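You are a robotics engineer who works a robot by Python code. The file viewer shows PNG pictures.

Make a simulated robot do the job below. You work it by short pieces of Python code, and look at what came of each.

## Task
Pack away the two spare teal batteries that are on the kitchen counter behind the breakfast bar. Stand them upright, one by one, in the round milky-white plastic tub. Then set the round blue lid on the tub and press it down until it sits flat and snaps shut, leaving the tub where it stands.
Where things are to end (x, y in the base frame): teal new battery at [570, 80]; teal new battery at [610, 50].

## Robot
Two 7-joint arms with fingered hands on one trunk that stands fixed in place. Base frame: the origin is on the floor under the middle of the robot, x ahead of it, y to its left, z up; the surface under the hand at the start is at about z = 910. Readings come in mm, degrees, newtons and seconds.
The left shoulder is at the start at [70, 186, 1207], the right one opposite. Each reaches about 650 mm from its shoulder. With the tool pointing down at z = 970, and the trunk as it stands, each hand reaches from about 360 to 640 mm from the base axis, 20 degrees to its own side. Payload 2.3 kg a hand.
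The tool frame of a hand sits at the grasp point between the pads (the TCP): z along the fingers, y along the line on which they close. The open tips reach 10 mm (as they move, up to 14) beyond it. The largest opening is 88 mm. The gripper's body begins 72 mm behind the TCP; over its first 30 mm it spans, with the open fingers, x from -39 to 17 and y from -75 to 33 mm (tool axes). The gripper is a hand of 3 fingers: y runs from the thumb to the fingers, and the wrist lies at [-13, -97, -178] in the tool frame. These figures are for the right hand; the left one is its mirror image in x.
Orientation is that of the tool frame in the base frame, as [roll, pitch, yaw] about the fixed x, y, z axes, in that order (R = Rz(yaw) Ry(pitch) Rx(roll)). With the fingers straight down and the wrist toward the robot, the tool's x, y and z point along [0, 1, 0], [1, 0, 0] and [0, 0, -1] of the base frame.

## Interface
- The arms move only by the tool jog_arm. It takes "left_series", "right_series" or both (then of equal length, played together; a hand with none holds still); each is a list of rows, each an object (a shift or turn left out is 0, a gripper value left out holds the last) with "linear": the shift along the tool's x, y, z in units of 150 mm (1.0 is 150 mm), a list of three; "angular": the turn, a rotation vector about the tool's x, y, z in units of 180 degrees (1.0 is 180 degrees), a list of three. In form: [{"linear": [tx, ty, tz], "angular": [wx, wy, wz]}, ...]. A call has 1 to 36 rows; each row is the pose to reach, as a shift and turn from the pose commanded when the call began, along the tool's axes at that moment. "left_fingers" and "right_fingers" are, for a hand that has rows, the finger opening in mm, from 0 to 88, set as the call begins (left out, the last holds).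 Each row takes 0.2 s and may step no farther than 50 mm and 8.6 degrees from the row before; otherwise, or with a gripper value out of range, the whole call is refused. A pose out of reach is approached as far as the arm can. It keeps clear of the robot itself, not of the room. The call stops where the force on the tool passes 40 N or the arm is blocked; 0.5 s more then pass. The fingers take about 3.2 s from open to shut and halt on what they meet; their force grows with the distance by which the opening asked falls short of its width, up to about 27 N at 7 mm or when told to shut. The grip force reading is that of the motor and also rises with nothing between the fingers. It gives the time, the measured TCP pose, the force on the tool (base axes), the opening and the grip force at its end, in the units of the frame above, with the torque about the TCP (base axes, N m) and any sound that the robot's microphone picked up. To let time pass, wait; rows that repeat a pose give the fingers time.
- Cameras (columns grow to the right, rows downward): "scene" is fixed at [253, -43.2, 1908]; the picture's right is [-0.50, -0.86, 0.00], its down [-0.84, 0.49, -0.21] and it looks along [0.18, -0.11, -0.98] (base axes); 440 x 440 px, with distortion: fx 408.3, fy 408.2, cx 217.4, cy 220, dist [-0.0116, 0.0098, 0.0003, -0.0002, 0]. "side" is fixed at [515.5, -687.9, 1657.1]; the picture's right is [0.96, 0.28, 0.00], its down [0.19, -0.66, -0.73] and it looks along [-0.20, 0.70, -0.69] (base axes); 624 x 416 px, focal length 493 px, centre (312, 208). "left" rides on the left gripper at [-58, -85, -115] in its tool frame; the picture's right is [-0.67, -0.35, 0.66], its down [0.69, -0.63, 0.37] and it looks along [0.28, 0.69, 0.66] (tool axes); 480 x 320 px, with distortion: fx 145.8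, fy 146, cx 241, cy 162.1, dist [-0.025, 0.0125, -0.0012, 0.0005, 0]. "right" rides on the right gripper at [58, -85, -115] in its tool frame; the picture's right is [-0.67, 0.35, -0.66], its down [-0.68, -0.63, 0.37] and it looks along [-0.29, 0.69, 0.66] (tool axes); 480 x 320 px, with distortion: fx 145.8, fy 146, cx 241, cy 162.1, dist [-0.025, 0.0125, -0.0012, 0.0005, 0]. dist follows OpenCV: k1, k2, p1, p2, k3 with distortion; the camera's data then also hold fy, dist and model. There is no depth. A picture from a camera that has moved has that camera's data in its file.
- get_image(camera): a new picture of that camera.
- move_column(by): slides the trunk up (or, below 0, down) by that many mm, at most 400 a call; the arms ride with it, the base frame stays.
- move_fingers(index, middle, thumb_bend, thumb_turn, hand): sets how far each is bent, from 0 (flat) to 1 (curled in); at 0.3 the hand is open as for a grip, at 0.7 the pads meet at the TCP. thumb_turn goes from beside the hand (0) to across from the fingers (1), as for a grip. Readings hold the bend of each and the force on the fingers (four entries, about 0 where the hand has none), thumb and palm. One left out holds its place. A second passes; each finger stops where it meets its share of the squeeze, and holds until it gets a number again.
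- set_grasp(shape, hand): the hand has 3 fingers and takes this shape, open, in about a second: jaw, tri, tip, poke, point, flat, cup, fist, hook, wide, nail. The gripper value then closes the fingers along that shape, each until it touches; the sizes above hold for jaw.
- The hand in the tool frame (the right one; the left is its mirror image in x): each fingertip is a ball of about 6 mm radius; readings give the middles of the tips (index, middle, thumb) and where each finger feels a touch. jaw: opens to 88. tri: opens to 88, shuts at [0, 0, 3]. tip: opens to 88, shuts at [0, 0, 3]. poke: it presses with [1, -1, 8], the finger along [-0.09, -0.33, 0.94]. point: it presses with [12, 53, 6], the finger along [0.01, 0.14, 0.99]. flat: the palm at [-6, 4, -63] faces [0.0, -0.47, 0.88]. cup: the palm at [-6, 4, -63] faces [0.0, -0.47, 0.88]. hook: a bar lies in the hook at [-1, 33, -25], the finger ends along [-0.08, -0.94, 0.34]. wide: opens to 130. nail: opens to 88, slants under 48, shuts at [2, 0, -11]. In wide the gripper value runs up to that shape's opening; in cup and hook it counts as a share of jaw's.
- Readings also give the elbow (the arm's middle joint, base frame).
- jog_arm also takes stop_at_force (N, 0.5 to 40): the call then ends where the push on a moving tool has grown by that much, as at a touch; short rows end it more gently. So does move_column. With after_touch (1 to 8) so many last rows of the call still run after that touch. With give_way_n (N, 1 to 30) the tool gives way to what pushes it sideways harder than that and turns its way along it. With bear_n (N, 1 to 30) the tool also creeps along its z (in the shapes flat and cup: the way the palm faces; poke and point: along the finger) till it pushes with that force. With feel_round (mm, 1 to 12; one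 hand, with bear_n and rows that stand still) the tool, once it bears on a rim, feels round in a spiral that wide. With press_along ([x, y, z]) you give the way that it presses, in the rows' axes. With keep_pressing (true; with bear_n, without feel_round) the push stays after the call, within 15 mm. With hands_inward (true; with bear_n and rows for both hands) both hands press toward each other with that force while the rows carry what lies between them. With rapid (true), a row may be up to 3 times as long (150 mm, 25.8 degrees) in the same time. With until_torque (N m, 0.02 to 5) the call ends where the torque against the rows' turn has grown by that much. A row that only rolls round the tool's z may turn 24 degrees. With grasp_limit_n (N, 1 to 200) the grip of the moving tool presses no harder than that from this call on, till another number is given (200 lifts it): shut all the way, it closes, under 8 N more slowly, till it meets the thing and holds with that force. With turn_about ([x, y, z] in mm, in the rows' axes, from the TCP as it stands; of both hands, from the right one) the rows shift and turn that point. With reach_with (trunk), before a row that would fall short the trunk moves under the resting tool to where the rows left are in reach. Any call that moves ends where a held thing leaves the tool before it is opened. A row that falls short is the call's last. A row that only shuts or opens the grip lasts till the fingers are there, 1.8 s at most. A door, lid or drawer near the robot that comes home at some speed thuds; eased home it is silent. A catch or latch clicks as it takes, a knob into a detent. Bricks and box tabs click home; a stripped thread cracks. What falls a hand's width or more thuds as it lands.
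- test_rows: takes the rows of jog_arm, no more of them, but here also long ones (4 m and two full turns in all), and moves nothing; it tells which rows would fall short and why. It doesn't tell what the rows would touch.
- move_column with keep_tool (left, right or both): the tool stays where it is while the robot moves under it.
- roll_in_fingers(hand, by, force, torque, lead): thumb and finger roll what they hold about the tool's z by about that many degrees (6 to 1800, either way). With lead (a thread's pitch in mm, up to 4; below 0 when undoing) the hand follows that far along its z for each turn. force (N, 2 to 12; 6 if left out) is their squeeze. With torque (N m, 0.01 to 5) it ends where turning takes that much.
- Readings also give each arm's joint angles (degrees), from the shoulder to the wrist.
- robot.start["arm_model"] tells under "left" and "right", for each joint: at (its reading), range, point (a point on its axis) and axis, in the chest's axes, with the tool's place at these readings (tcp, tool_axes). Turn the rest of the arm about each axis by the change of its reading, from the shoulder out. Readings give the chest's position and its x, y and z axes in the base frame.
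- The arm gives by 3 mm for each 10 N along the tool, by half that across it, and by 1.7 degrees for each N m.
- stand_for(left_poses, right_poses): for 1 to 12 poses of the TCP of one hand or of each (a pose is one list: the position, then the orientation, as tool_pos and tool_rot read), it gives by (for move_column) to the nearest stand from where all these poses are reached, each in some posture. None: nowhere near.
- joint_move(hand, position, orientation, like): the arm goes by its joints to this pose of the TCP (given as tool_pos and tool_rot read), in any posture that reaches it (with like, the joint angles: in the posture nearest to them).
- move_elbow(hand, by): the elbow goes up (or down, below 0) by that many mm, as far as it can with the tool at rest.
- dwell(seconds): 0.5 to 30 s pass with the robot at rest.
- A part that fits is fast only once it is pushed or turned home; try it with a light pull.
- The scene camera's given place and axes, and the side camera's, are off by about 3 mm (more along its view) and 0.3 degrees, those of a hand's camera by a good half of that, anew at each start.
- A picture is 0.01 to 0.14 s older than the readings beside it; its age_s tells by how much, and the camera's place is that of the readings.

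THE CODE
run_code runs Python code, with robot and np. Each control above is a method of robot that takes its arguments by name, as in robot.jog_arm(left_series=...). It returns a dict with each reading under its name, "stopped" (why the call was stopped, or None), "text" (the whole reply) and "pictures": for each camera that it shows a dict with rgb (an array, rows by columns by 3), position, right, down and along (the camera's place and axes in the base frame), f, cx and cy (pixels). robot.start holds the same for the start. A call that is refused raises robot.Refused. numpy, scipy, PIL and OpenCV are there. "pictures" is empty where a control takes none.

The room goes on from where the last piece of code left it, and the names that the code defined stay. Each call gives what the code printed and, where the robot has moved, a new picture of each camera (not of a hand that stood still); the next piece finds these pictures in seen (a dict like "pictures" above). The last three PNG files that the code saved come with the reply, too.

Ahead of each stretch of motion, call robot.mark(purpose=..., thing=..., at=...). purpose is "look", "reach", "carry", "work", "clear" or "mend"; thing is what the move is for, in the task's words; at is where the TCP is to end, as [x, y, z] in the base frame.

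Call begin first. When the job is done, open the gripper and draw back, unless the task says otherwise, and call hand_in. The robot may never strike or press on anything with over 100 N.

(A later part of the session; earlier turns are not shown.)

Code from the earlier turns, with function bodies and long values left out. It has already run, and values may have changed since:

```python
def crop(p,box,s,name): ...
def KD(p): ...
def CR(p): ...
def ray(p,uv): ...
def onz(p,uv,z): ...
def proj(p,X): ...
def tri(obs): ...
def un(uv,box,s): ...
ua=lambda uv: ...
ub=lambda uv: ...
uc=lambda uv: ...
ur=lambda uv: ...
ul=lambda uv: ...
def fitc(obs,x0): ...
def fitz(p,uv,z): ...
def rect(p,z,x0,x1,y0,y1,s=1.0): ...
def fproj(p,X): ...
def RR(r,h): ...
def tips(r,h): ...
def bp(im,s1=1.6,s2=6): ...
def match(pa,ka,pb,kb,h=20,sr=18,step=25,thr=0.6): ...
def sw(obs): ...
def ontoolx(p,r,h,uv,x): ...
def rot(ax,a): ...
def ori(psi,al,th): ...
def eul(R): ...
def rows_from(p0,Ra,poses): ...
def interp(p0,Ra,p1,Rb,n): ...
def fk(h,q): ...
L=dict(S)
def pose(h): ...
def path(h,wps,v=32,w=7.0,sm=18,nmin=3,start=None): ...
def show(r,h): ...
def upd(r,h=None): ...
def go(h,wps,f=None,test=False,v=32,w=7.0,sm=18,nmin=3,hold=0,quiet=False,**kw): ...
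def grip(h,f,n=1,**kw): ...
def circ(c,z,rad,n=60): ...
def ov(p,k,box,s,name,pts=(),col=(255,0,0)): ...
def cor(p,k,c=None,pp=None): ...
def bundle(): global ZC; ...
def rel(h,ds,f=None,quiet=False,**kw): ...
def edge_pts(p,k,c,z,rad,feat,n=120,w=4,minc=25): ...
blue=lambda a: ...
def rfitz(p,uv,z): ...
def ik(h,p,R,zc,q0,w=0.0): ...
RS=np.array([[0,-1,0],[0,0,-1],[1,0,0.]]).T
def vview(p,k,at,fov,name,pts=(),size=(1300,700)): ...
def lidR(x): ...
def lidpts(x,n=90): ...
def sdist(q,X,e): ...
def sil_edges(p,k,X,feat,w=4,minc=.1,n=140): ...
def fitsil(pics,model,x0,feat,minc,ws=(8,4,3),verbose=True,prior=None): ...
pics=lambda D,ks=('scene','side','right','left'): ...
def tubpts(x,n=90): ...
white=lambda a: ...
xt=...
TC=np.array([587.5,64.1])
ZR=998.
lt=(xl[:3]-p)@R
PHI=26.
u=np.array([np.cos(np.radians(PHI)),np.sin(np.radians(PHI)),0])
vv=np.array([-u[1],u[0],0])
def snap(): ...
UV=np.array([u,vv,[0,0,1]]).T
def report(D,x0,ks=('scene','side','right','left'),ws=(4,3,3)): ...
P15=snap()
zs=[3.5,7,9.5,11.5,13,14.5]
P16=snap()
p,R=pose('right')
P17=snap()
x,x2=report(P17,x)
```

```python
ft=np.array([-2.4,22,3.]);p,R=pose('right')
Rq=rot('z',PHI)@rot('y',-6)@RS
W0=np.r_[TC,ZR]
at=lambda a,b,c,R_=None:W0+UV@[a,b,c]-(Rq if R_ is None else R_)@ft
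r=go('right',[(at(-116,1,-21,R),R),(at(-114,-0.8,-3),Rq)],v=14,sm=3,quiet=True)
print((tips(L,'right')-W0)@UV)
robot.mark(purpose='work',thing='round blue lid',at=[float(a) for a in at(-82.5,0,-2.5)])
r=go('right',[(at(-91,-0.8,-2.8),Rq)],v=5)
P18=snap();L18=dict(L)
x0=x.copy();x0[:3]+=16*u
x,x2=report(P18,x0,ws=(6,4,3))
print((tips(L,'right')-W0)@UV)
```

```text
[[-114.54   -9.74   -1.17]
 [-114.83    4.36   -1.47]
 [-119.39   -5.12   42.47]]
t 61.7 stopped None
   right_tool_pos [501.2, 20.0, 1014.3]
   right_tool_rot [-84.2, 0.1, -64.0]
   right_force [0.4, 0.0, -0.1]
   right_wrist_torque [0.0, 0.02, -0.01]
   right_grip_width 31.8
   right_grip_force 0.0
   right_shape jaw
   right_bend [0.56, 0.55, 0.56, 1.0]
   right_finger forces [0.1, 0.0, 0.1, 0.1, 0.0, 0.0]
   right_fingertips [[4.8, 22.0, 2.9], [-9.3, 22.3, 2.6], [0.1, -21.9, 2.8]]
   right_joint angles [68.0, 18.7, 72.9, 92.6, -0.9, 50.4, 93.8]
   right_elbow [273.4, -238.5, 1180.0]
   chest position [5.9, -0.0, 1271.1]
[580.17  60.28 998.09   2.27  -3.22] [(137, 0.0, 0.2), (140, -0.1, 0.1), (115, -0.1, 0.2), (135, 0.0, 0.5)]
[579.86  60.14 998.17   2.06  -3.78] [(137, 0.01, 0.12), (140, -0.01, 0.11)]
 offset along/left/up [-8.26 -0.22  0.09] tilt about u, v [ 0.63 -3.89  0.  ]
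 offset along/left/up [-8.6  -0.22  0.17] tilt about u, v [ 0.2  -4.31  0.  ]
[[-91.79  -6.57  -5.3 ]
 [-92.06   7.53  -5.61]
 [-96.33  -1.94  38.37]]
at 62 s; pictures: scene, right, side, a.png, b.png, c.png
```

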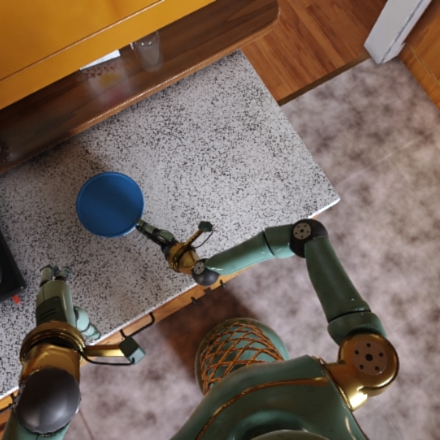

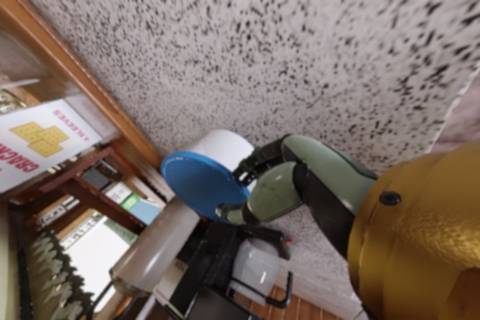

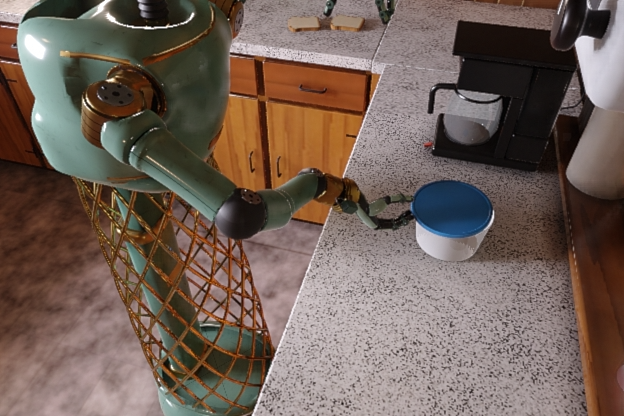

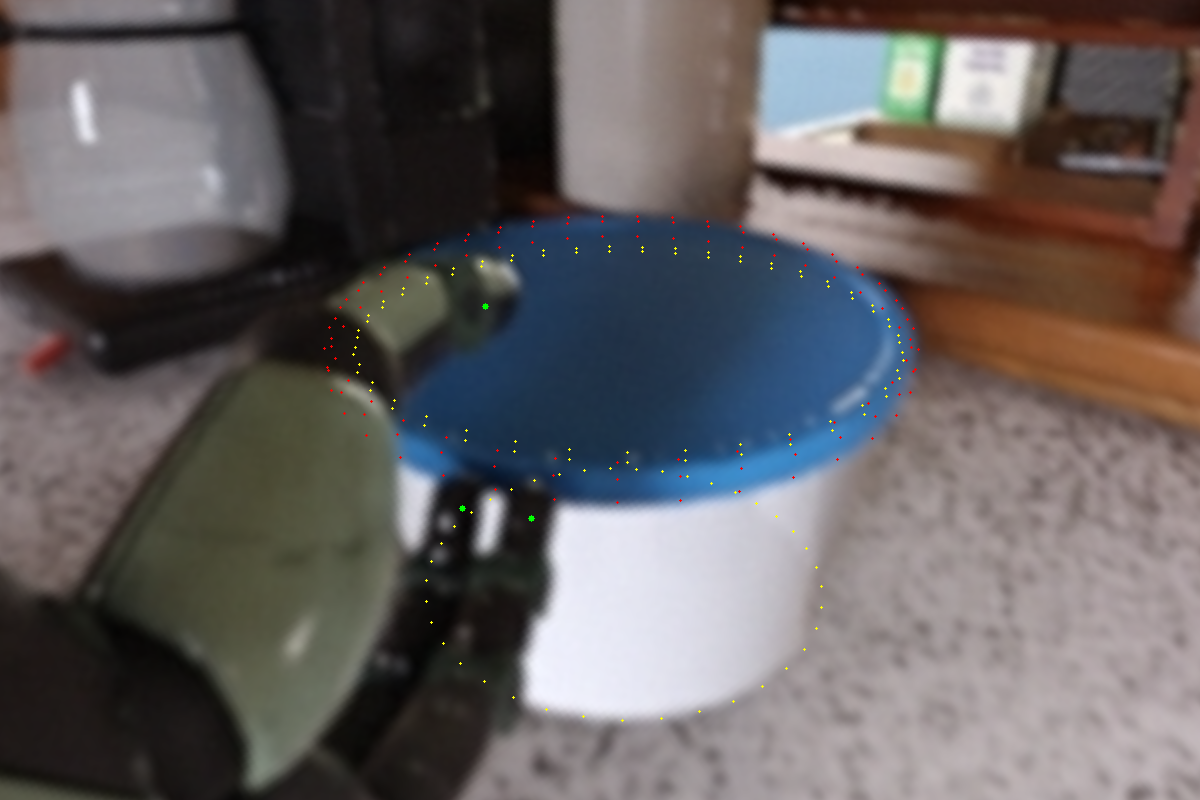

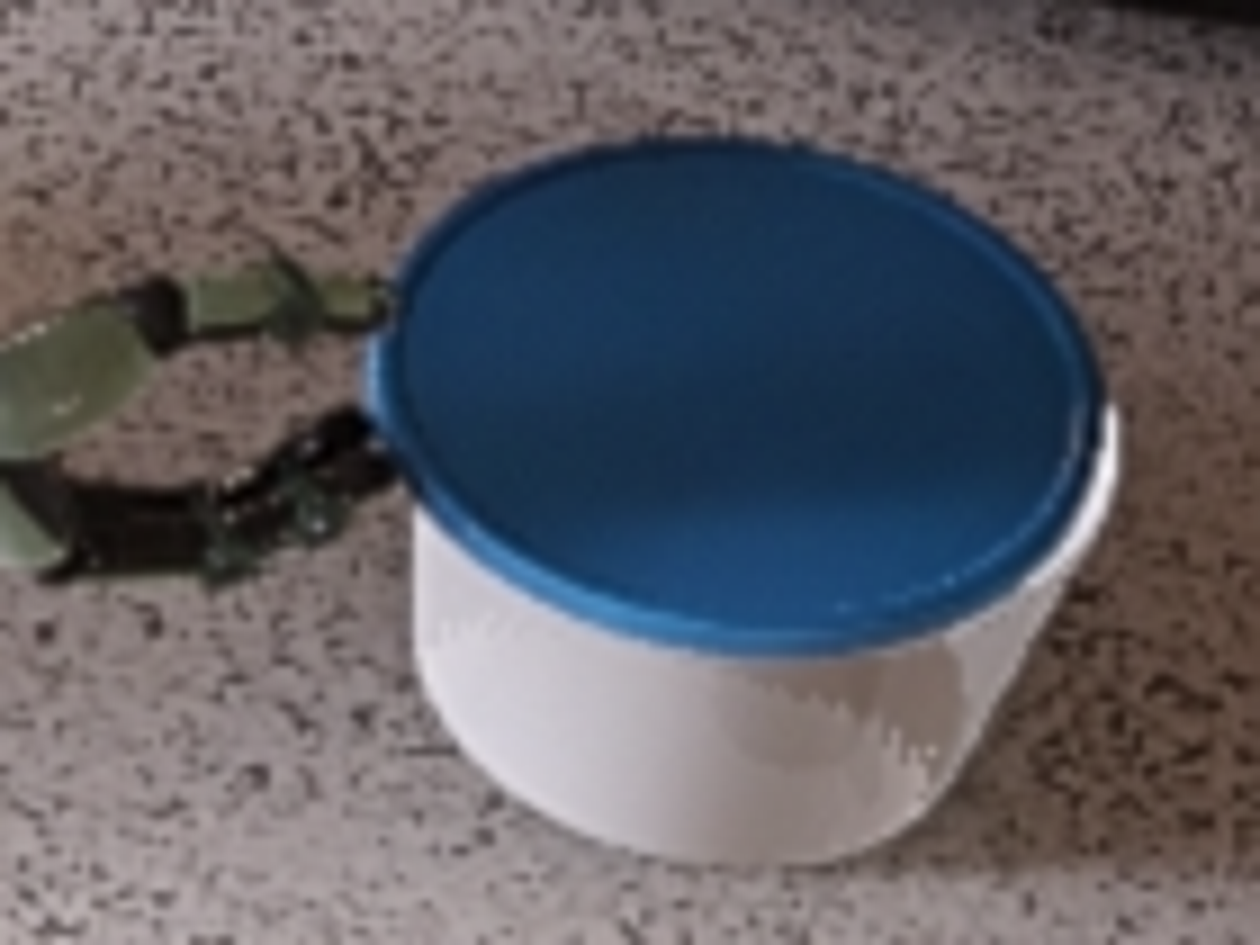

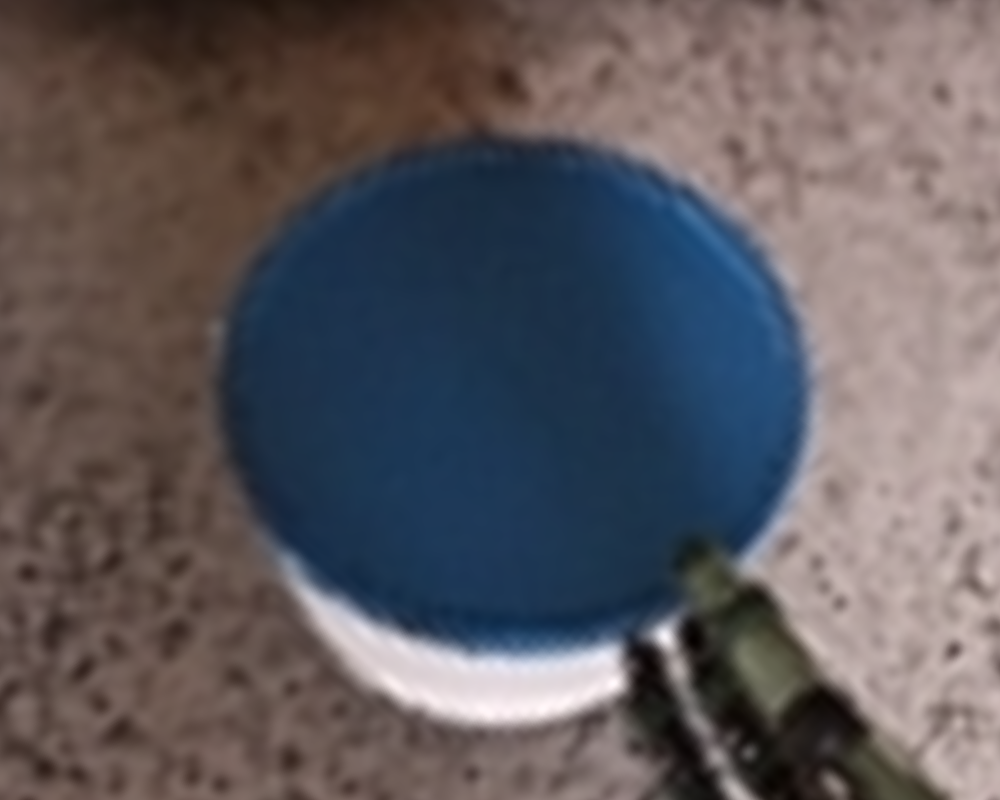

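```python
r=rel('right',[u*a+[0,0,a*0.08] for a in (2.5,5,6.8,8,8.8)],stop_at_force=2.5)
P19=snap();L19=dict(L)
x0=x.copy();x0[:3]+=8*u
x,x2=report(P19,x0,ws=(6,4,3))
print((tips(L,'right')-W0)@UV)
```

```text
t 63.0 stopped None
   right_tool_pos [509.1, 23.7, 1016.5]
   right_tool_rot [-84.2, 0.1, -64.1]
   right_force [-0.8, -0.7, -0.4]
   right_wrist_torque [0.04, 0.04, -0.01]
   right_grip_width 31.8
   right_grip_force 0.0
   right_shape jaw
   right_bend [0.56, 0.55, 0.56, 1.0]
   right_finger forces [0.6, 0.0, 0.0, 0.1, 0.1, 0.0]
   right_fingertips [[5.1, 21.2, 3.0], [-9.3, 22.3, 2.6], [0.1, -21.9, 2.8]]
   right_touch [[1.7, 22.9, 9.5], None, None]
   right_joint angles [68.4, 17.2, 73.1, 89.6, 0.2, 48.5, 93.3]
   right_elbow [273.5, -235.1, 1182.9]
   chest position [5.5, 1.2, 1271.3]
[587.8   64.13 994.2    0.27   0.26] [(137, 0.0, 0.19), (140, -0.1, 0.26), (107, 0.0, 0.38), (135, 0.2, 0.39)]
[587.62  64.26 994.59  -0.03   0.38] [(138, 0.0, 0.2), (140, 0.0, 0.1)]
 offset along/left/up [ 0.28 -0.11 -3.8 ] tilt about u, v [0.36 0.12 0.  ]
 offset along/left/up [ 0.18  0.09 -3.41] tilt about u, v [0.14 0.36 0.  ]
[[-83.06  -7.02  -2.3 ]
 [-83.32   7.39  -3.41]
 [-87.6   -2.08  40.57]]
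at 63 s; pictures: scene, right, side, a.png, b.png, c.png
```

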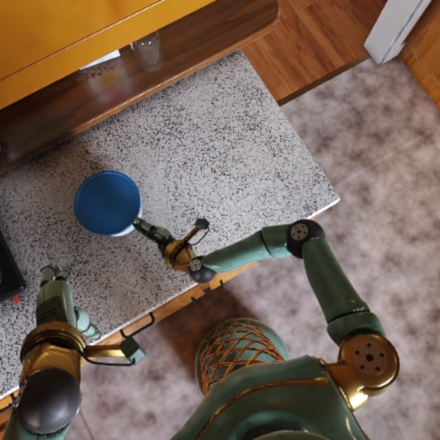

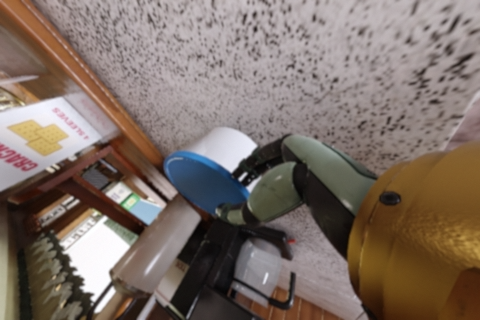

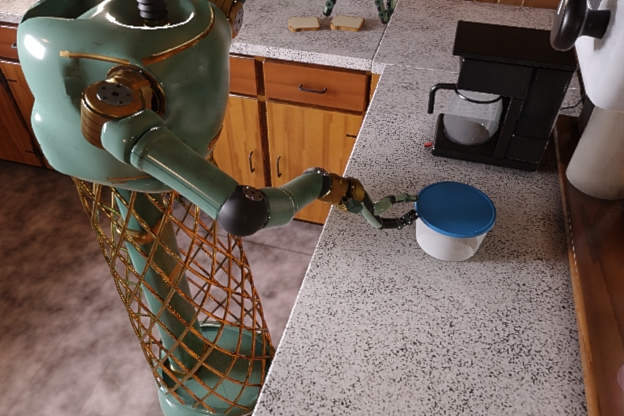

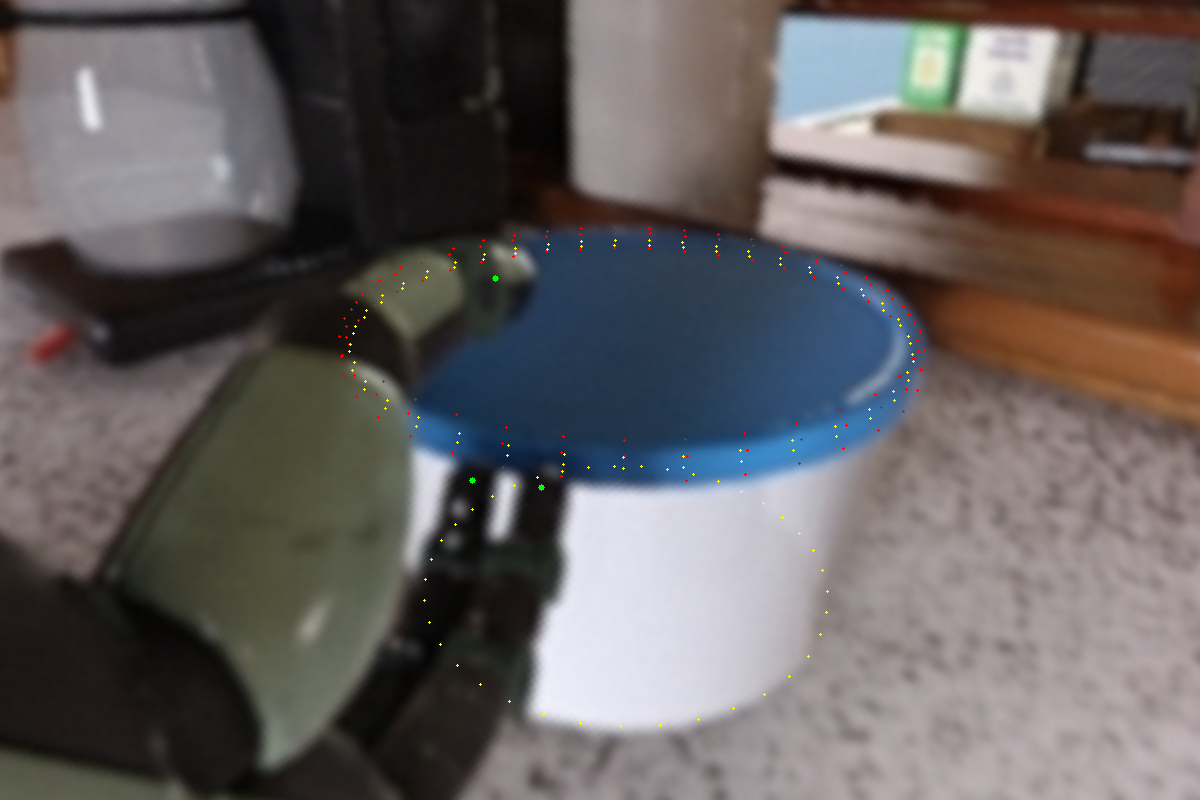

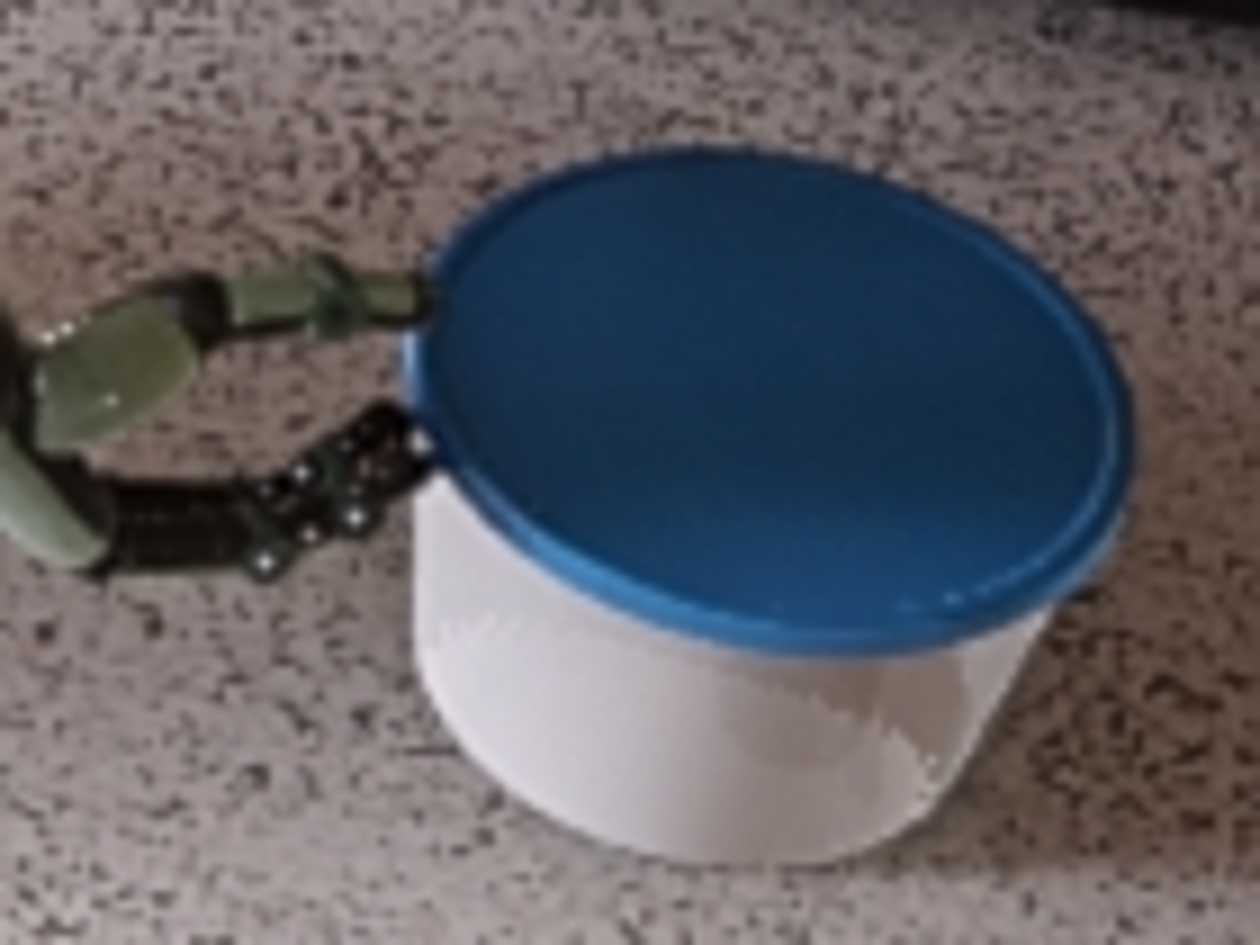

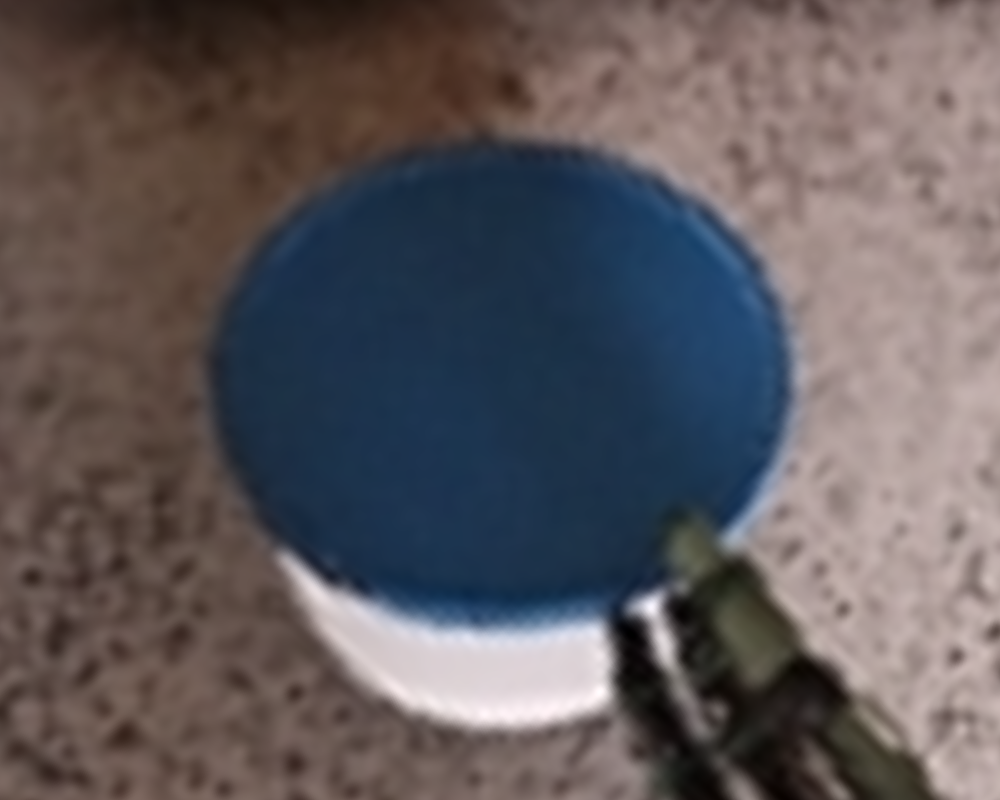

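```python
pr,Rr=pose('right')
RL=ori(-10,5,0);tl=np.array([1.3,1.5,3.])
TP=np.r_[TC,1006.5]-RL@tl
robot.mark(purpose='reach',thing='round blue lid',at=[float(a) for a in TP])
a=path('right',[(pr-35*u,Rr),(np.array([425,-70,1022.]),rot('z',-5)@Rr)],v=20,sm=8)
b=path('left',[(TP+[-15,4,65],RL),(TP+[0,0,14],RL)],v=30,sm=14)
a+=[a[-1]]*(len(b)-len(a));print(len(a),len(b),TP)
kw=dict(right_series=rows_from(pr,Rr,a),left_series=rows_from(*pose('left'),b))
t=robot.test_rows(**kw)['text'];print(t)
assert 'every row is in reach' in t
r=upd(robot.jog_arm(**kw,left_fingers=0,grasp_limit_n=12),'left')
P20=snap();L20=dict(L)
x,x2=report(P20,x)
print((tips(L,'left')-W0))
```

```text
15 15 [ 585.55   63.12 1009.36]
every row is in reach
left fingertips at the last pose, as now bent (base frame): [[632.0, 50.0, 1026.0], [635.0, 64.0, 1025.0], [535.0, 72.0, 1018.0]]
right fingertips at the last pose, as now bent (base frame): [[433.0, -72.0, 1001.0], [428.0, -59.0, 1000.0], [427.0, -69.0, 1043.0]]
t 67.3 stopped None
   left_tool_pos [587.0, 59.7, 1023.8]
   left_tool_rot [175.0, -0.1, 79.9]
   left_force [0.2, -0.2, -0.4]
   left_wrist_torque [0.01, -0.02, 0.0]
   left_grip_width 0.0
   left_grip_force 2.5
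   left_shape jaw
   left_bend [0.7, 0.71, 0.7, 1.0]
   left_finger forces [0.0, 0.0, 0.0, 0.0, 0.0, 0.0]
   left_fingertips [[-4.4, 2.1, 2.7], [8.7, 1.4, 2.9], [0.1, -5.4, 2.7]]
   left_joint angles [96.0, 3.1, 43.9, 48.2, -86.8, -27.0, 49.5]
   left_elbow [301.5, 182.8, 1278.1]
   chest position [7.2, -1.5, 1271.9]
[588.49  64.36 994.77   0.31   0.44] [(102, -0.2, 0.3), (125, -0.0, 0.3), (104, 0.1, 0.3), (124, -0.1, 0.2)]
[587.32  64.43 994.44   0.13   0.  ] [(100, 0.11, 0.18), (125, 0.01, 0.12)]
 offset along/left/up [ 1.01 -0.2  -3.23] tilt about u, v [0.47 0.26 0.  ]
 offset along/left/up [-0.01  0.38 -3.56] tilt about u, v [ 0.12 -0.05  0.  ]
[[ 1.02 -9.14 23.29]
 [ 2.65  3.88 23.05]
 [-5.55 -3.39 22.64]]
at 67 s; pictures: scene, right, left, side, a.png, b.png, c.png
```

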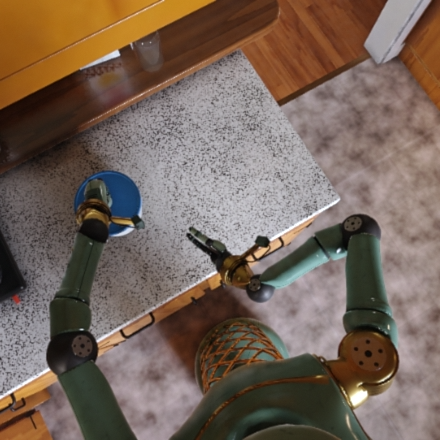

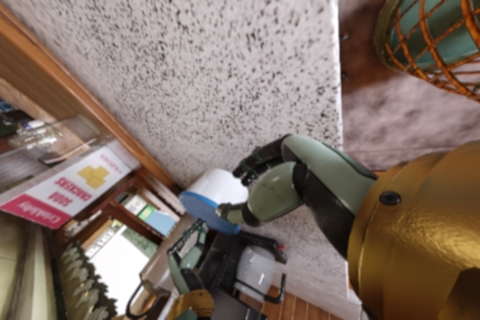

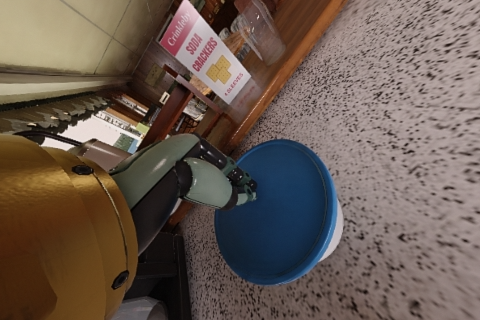

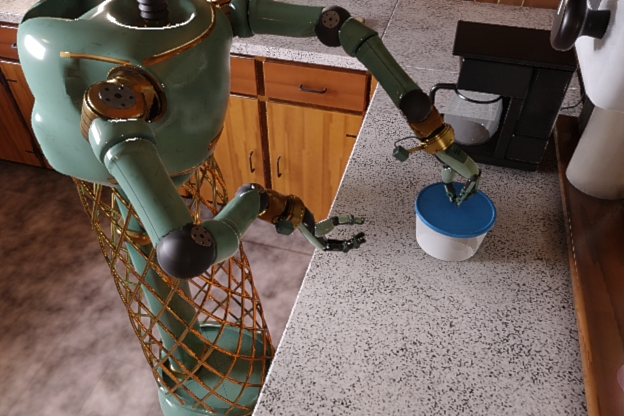

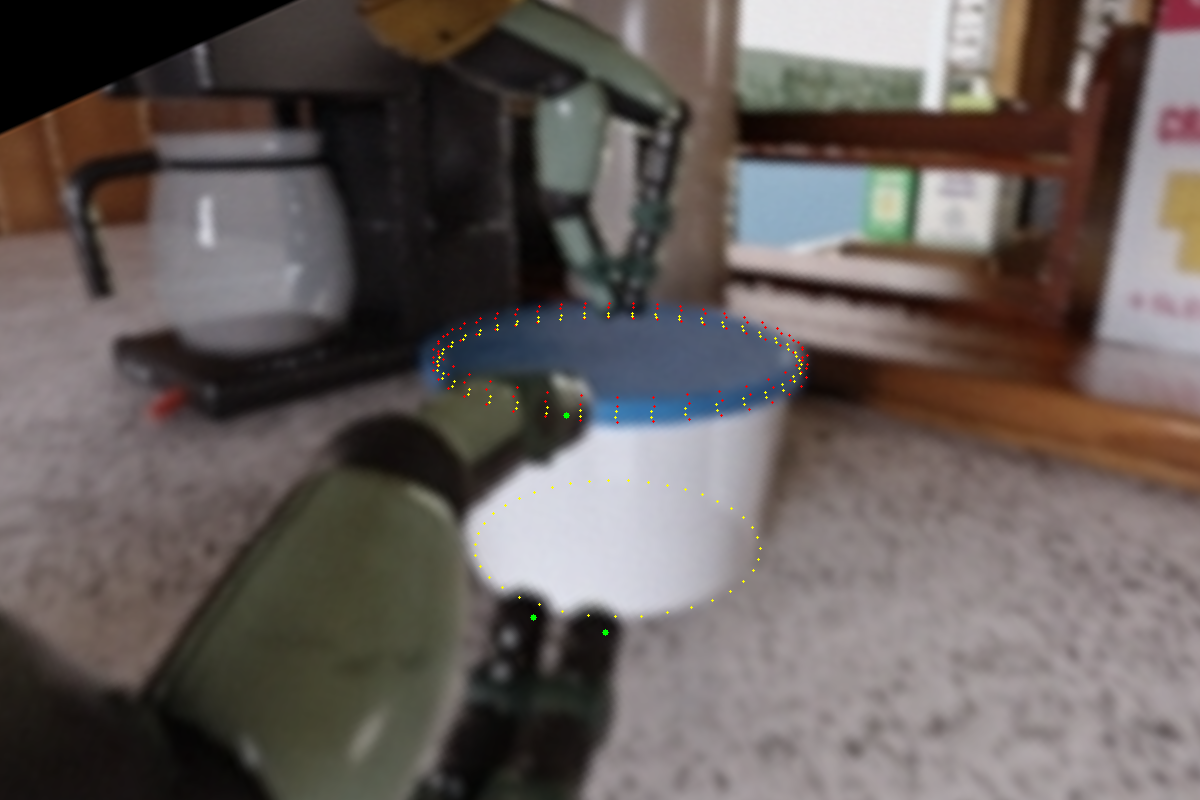

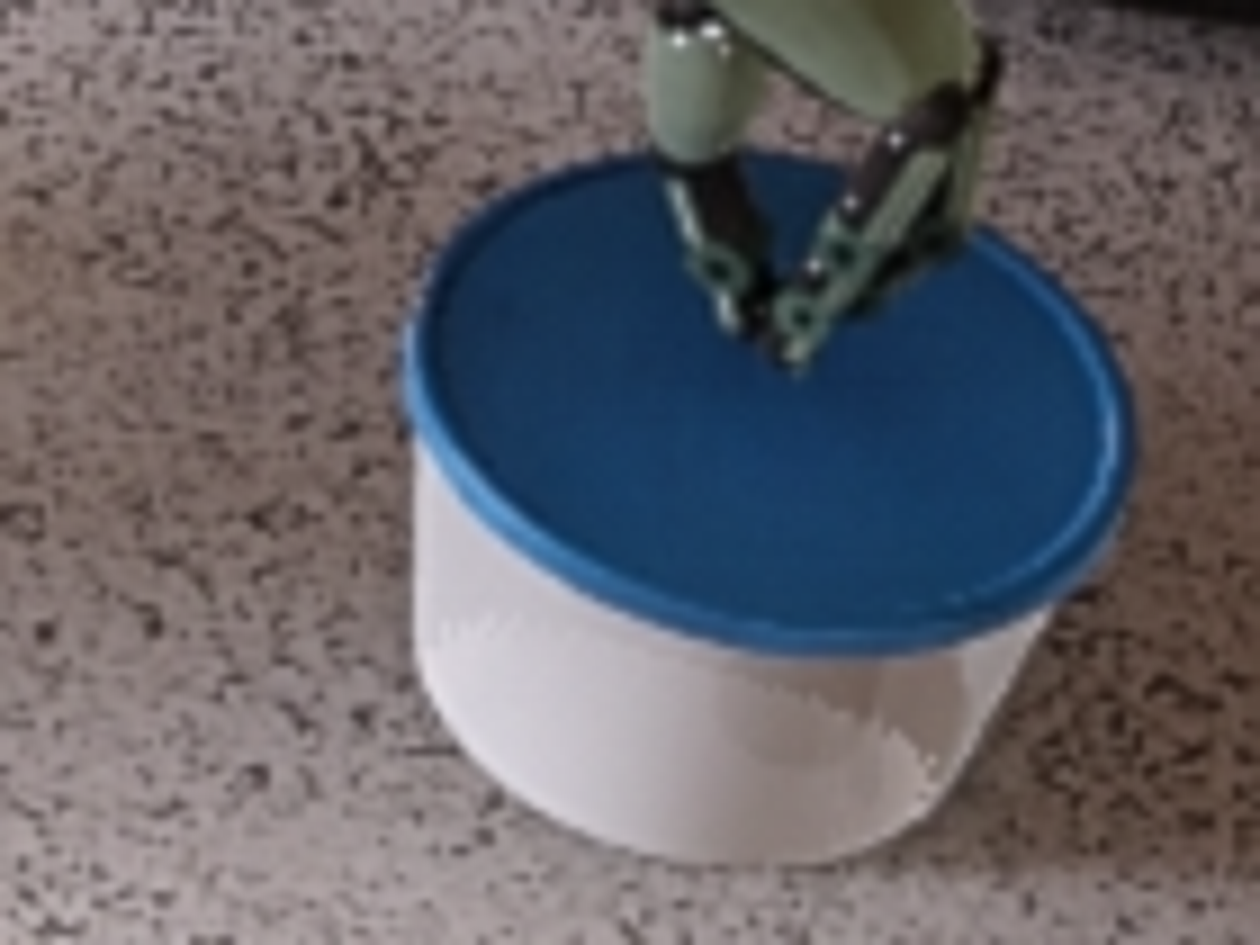

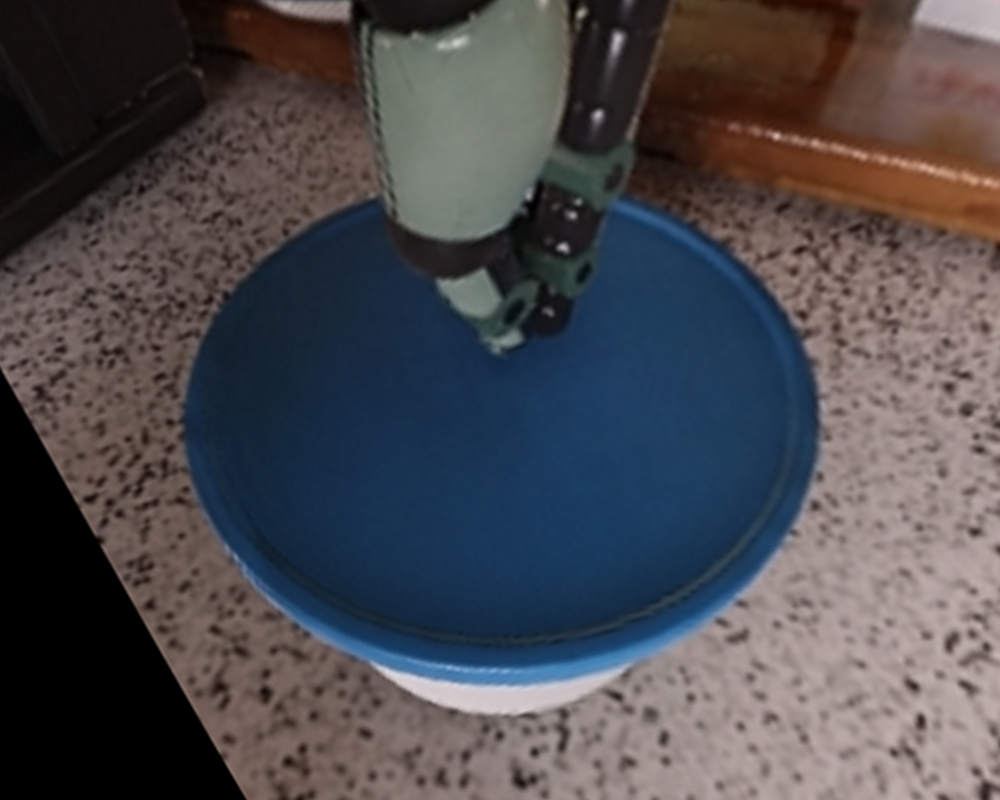

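```python
robot.mark(purpose='work',thing='round blue lid',at=[float(a) for a in TP-[0,0,4]])
zs=[4,8,11,13]+list(np.arange(14.5,29,1.3))
r=rel('left',[[0.5*min(1,z/8),2.8*min(1,z/8),-z] for z in zs],stop_at_force=30)
print([l for l in r['text'].split('\n') if not l.startswith(('left','right'))])
P21=snap();L21=dict(L)
x,x2=report(P21,x)
print((tips(L,'left')-W0))
```

```text
t 70.9 stopped None
   left_tool_pos [585.1, 63.9, 1010.7]
   left_tool_rot [173.9, 0.1, 80.1]
   left_force [1.5, -0.6, 28.1]
   left_wrist_torque [-0.07, -0.02, -0.02]
   left_grip_width 0.0
   left_grip_force 12.1
   left_shape jaw
   left_bend [0.7, 0.72, 0.72, 1.0]
   left_finger forces [0.0, 0.0, 0.0, 0.0, 26.8, 0.0]
   left_fingertips [[-4.4, 2.1, 2.7], [8.5, 0.8, 2.3], [1.0, -1.1, 1.3]]
   left_touch [None, None, [0.5, -1.1, 5.4]]
   left_joint angles [90.9, 2.2, 44.6, 41.5, -84.8, -24.9, 44.7]
   left_elbow [300.8, 178.1, 1260.3]
   chest position [-3.8, -2.2, 1272.1]
   heard snap
['clock: 70.9', 'trunk travel left (down, up): [-829.0, 11.0]', 'chest position: [-3.8, -2.2, 1272.1]', 'chest axes: [[1.0, 0.0, 0.003], [0.0, 1.0, 0.0021], [-0.003, -0.0021, 1.0]]', 'heard: snap']
[588.64  63.38 993.16   0.57   1.09] [(106, -0.2, 0.5), (123, -0.1, 0.49), (98, 0.1, 0.51), (123, 0.0, 0.29)]
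[587.12  64.16 993.07   0.05  -0.14] [(104, 0.0, 0.11), (124, 0.0, 0.11)]
 offset along/left/up [ 0.71 -1.14 -4.84] tilt about u, v [0.99 0.72 0.  ]
 offset along/left/up [-0.31  0.22 -4.93] tilt about u, v [-0.02 -0.15  0.  ]
[[-0.82 -4.95 10.25]
 [ 0.09  7.99 10.48]
 [-3.17  0.95 11.29]]
at 71 s; pictures: scene, right, left, side, a.png, b.png, c.png
```

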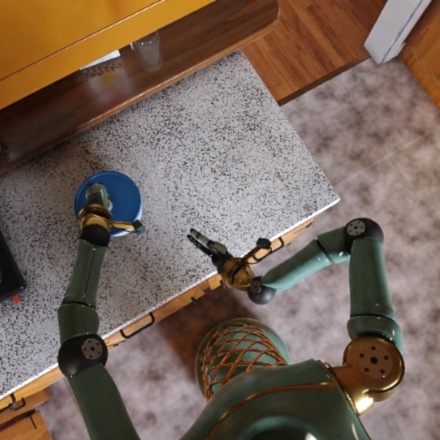

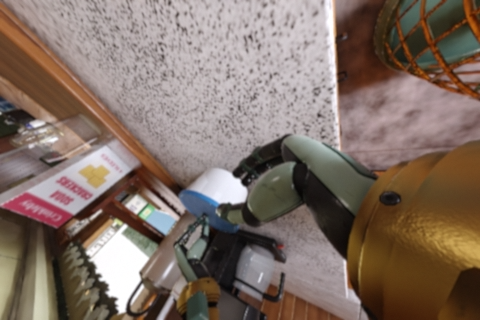

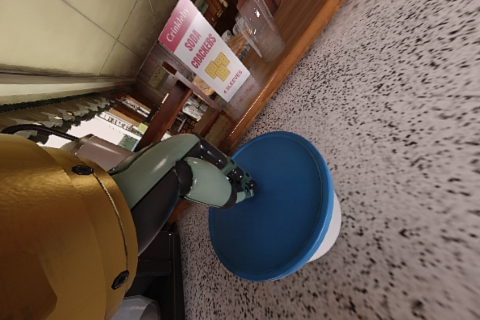

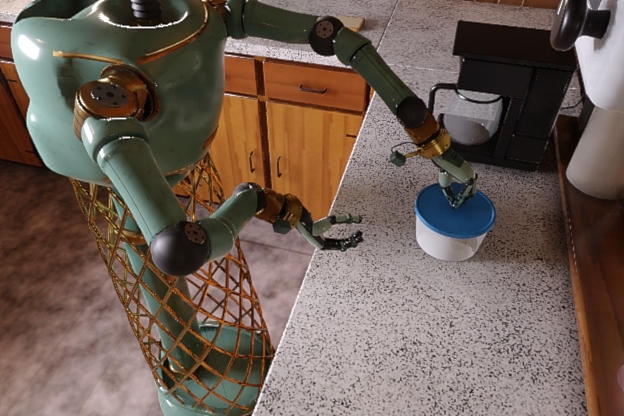

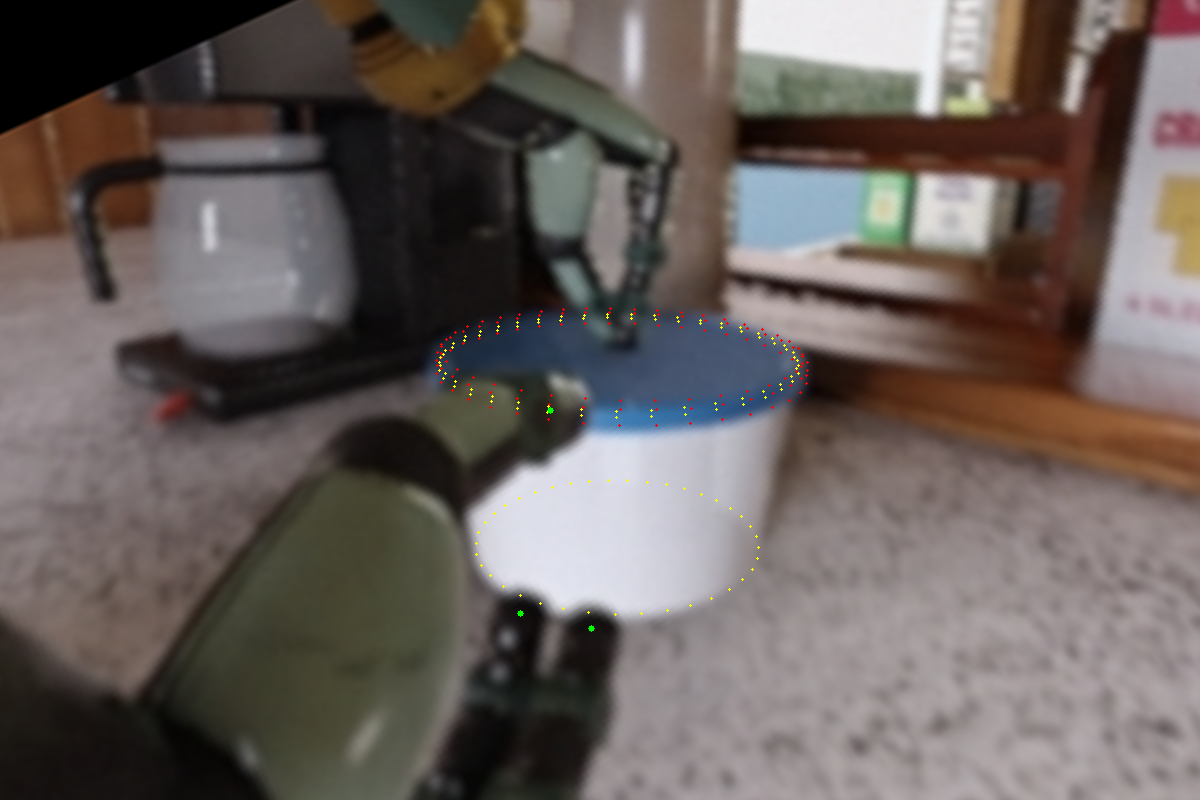

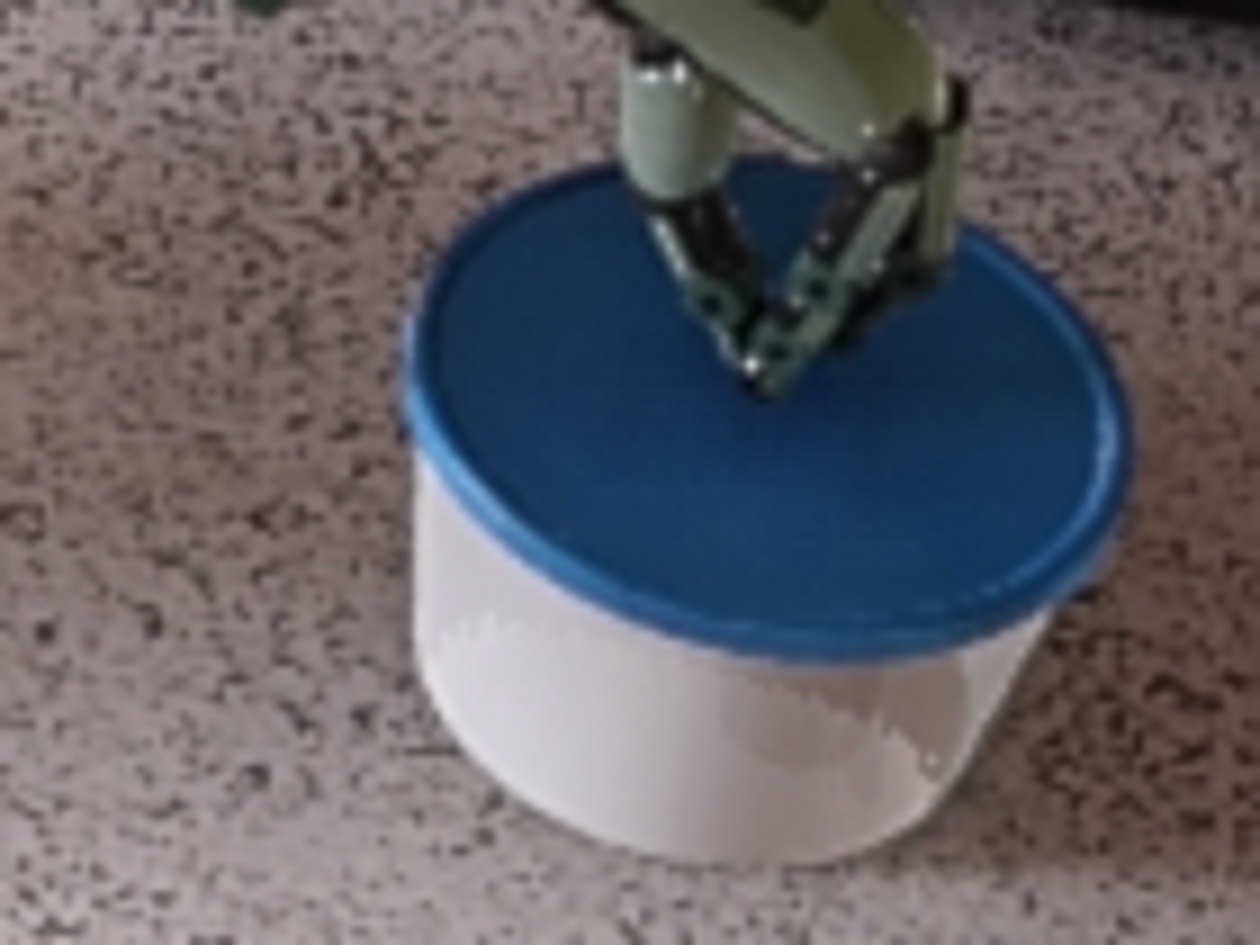

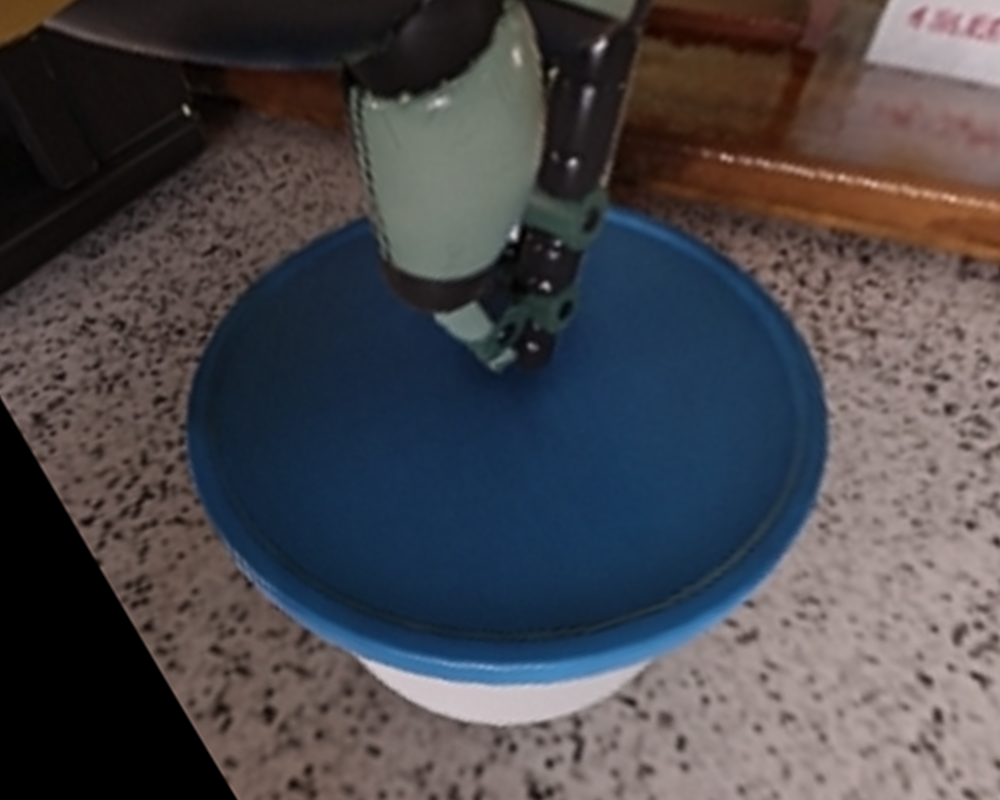

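```python
E=np.array([450,160,1130.])
robot.mark(purpose='clear',thing='round blue lid',at=[float(a) for a in E])
r=rel('left',[[0,0,z] for z in (5,12,22,34)],quiet=True);print(r.get('heard'),r['stopped'],r['left_force'])
r=go('left',[(E,ori(-5,0,0))],f=88,v=28)
P22=snap();L22=dict(L)
x,x2=report(P22,x2)
for nm,D in (('before press',P19),('after press',P22)):
    print(nm);fitsil(pics(D,('scene','side')),lidpts,x2,blue,22,(3,3,3))
```

```text
None None [-0.4, -0.1, 0.2]
t 75.7 stopped None
   left_tool_pos [443.1, 163.7, 1130.9]
   left_tool_rot [179.7, 0.0, 84.9]
   left_force [-0.5, 0.0, 0.7]
   left_wrist_torque [0.02, -0.01, 0.01]
   left_grip_width 87.1
   left_grip_force 0.1
   left_shape jaw
   left_bend [0.31, 0.3, 0.3, 0.97]
   left_finger forces [0.0, 0.0, 0.0, 0.0, 0.0, 0.0]
   left_fingertips [[-5.0, 47.6, 2.9], [8.6, 50.7, 4.1], [-0.1, -50.2, 0.5]]
   left_joint angles [141.7, 36.4, 32.3, 115.7, -101.6, -38.1, 74.2]
   left_elbow [204.3, 314.7, 1411.2]
   chest position [5.7, 0.4, 1270.4]
[587.32  63.86 993.9    0.17   0.11] [(140, -0.0, 0.2), (140, -0.0, 0.2), (116, 0.0, 0.2), (140, 0.1, 0.4)]
[587.18  64.12 993.3    0.    -0.05] [(140, 0.01, 0.19), (140, 0.0, 0.11)]
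 offset along/left/up [-0.27 -0.14 -4.1 ] tilt about u, v [0.2  0.03 0.  ]
 offset along/left/up [-0.28  0.16 -4.7 ] tilt about u, v [-0.02 -0.05  0.  ]
before press
[587.63  64.23 994.61  -0.03   0.38] [(137, 0.0, 0.19), (140, -0.0, 0.1)]
after press
[587.19  64.12 993.31  -0.    -0.03] [(140, 0.0, 0.2), (140, 0.0, 0.1)]
at 76 s; pictures: scene, right, left, side, a.png, b.png, c.png
```

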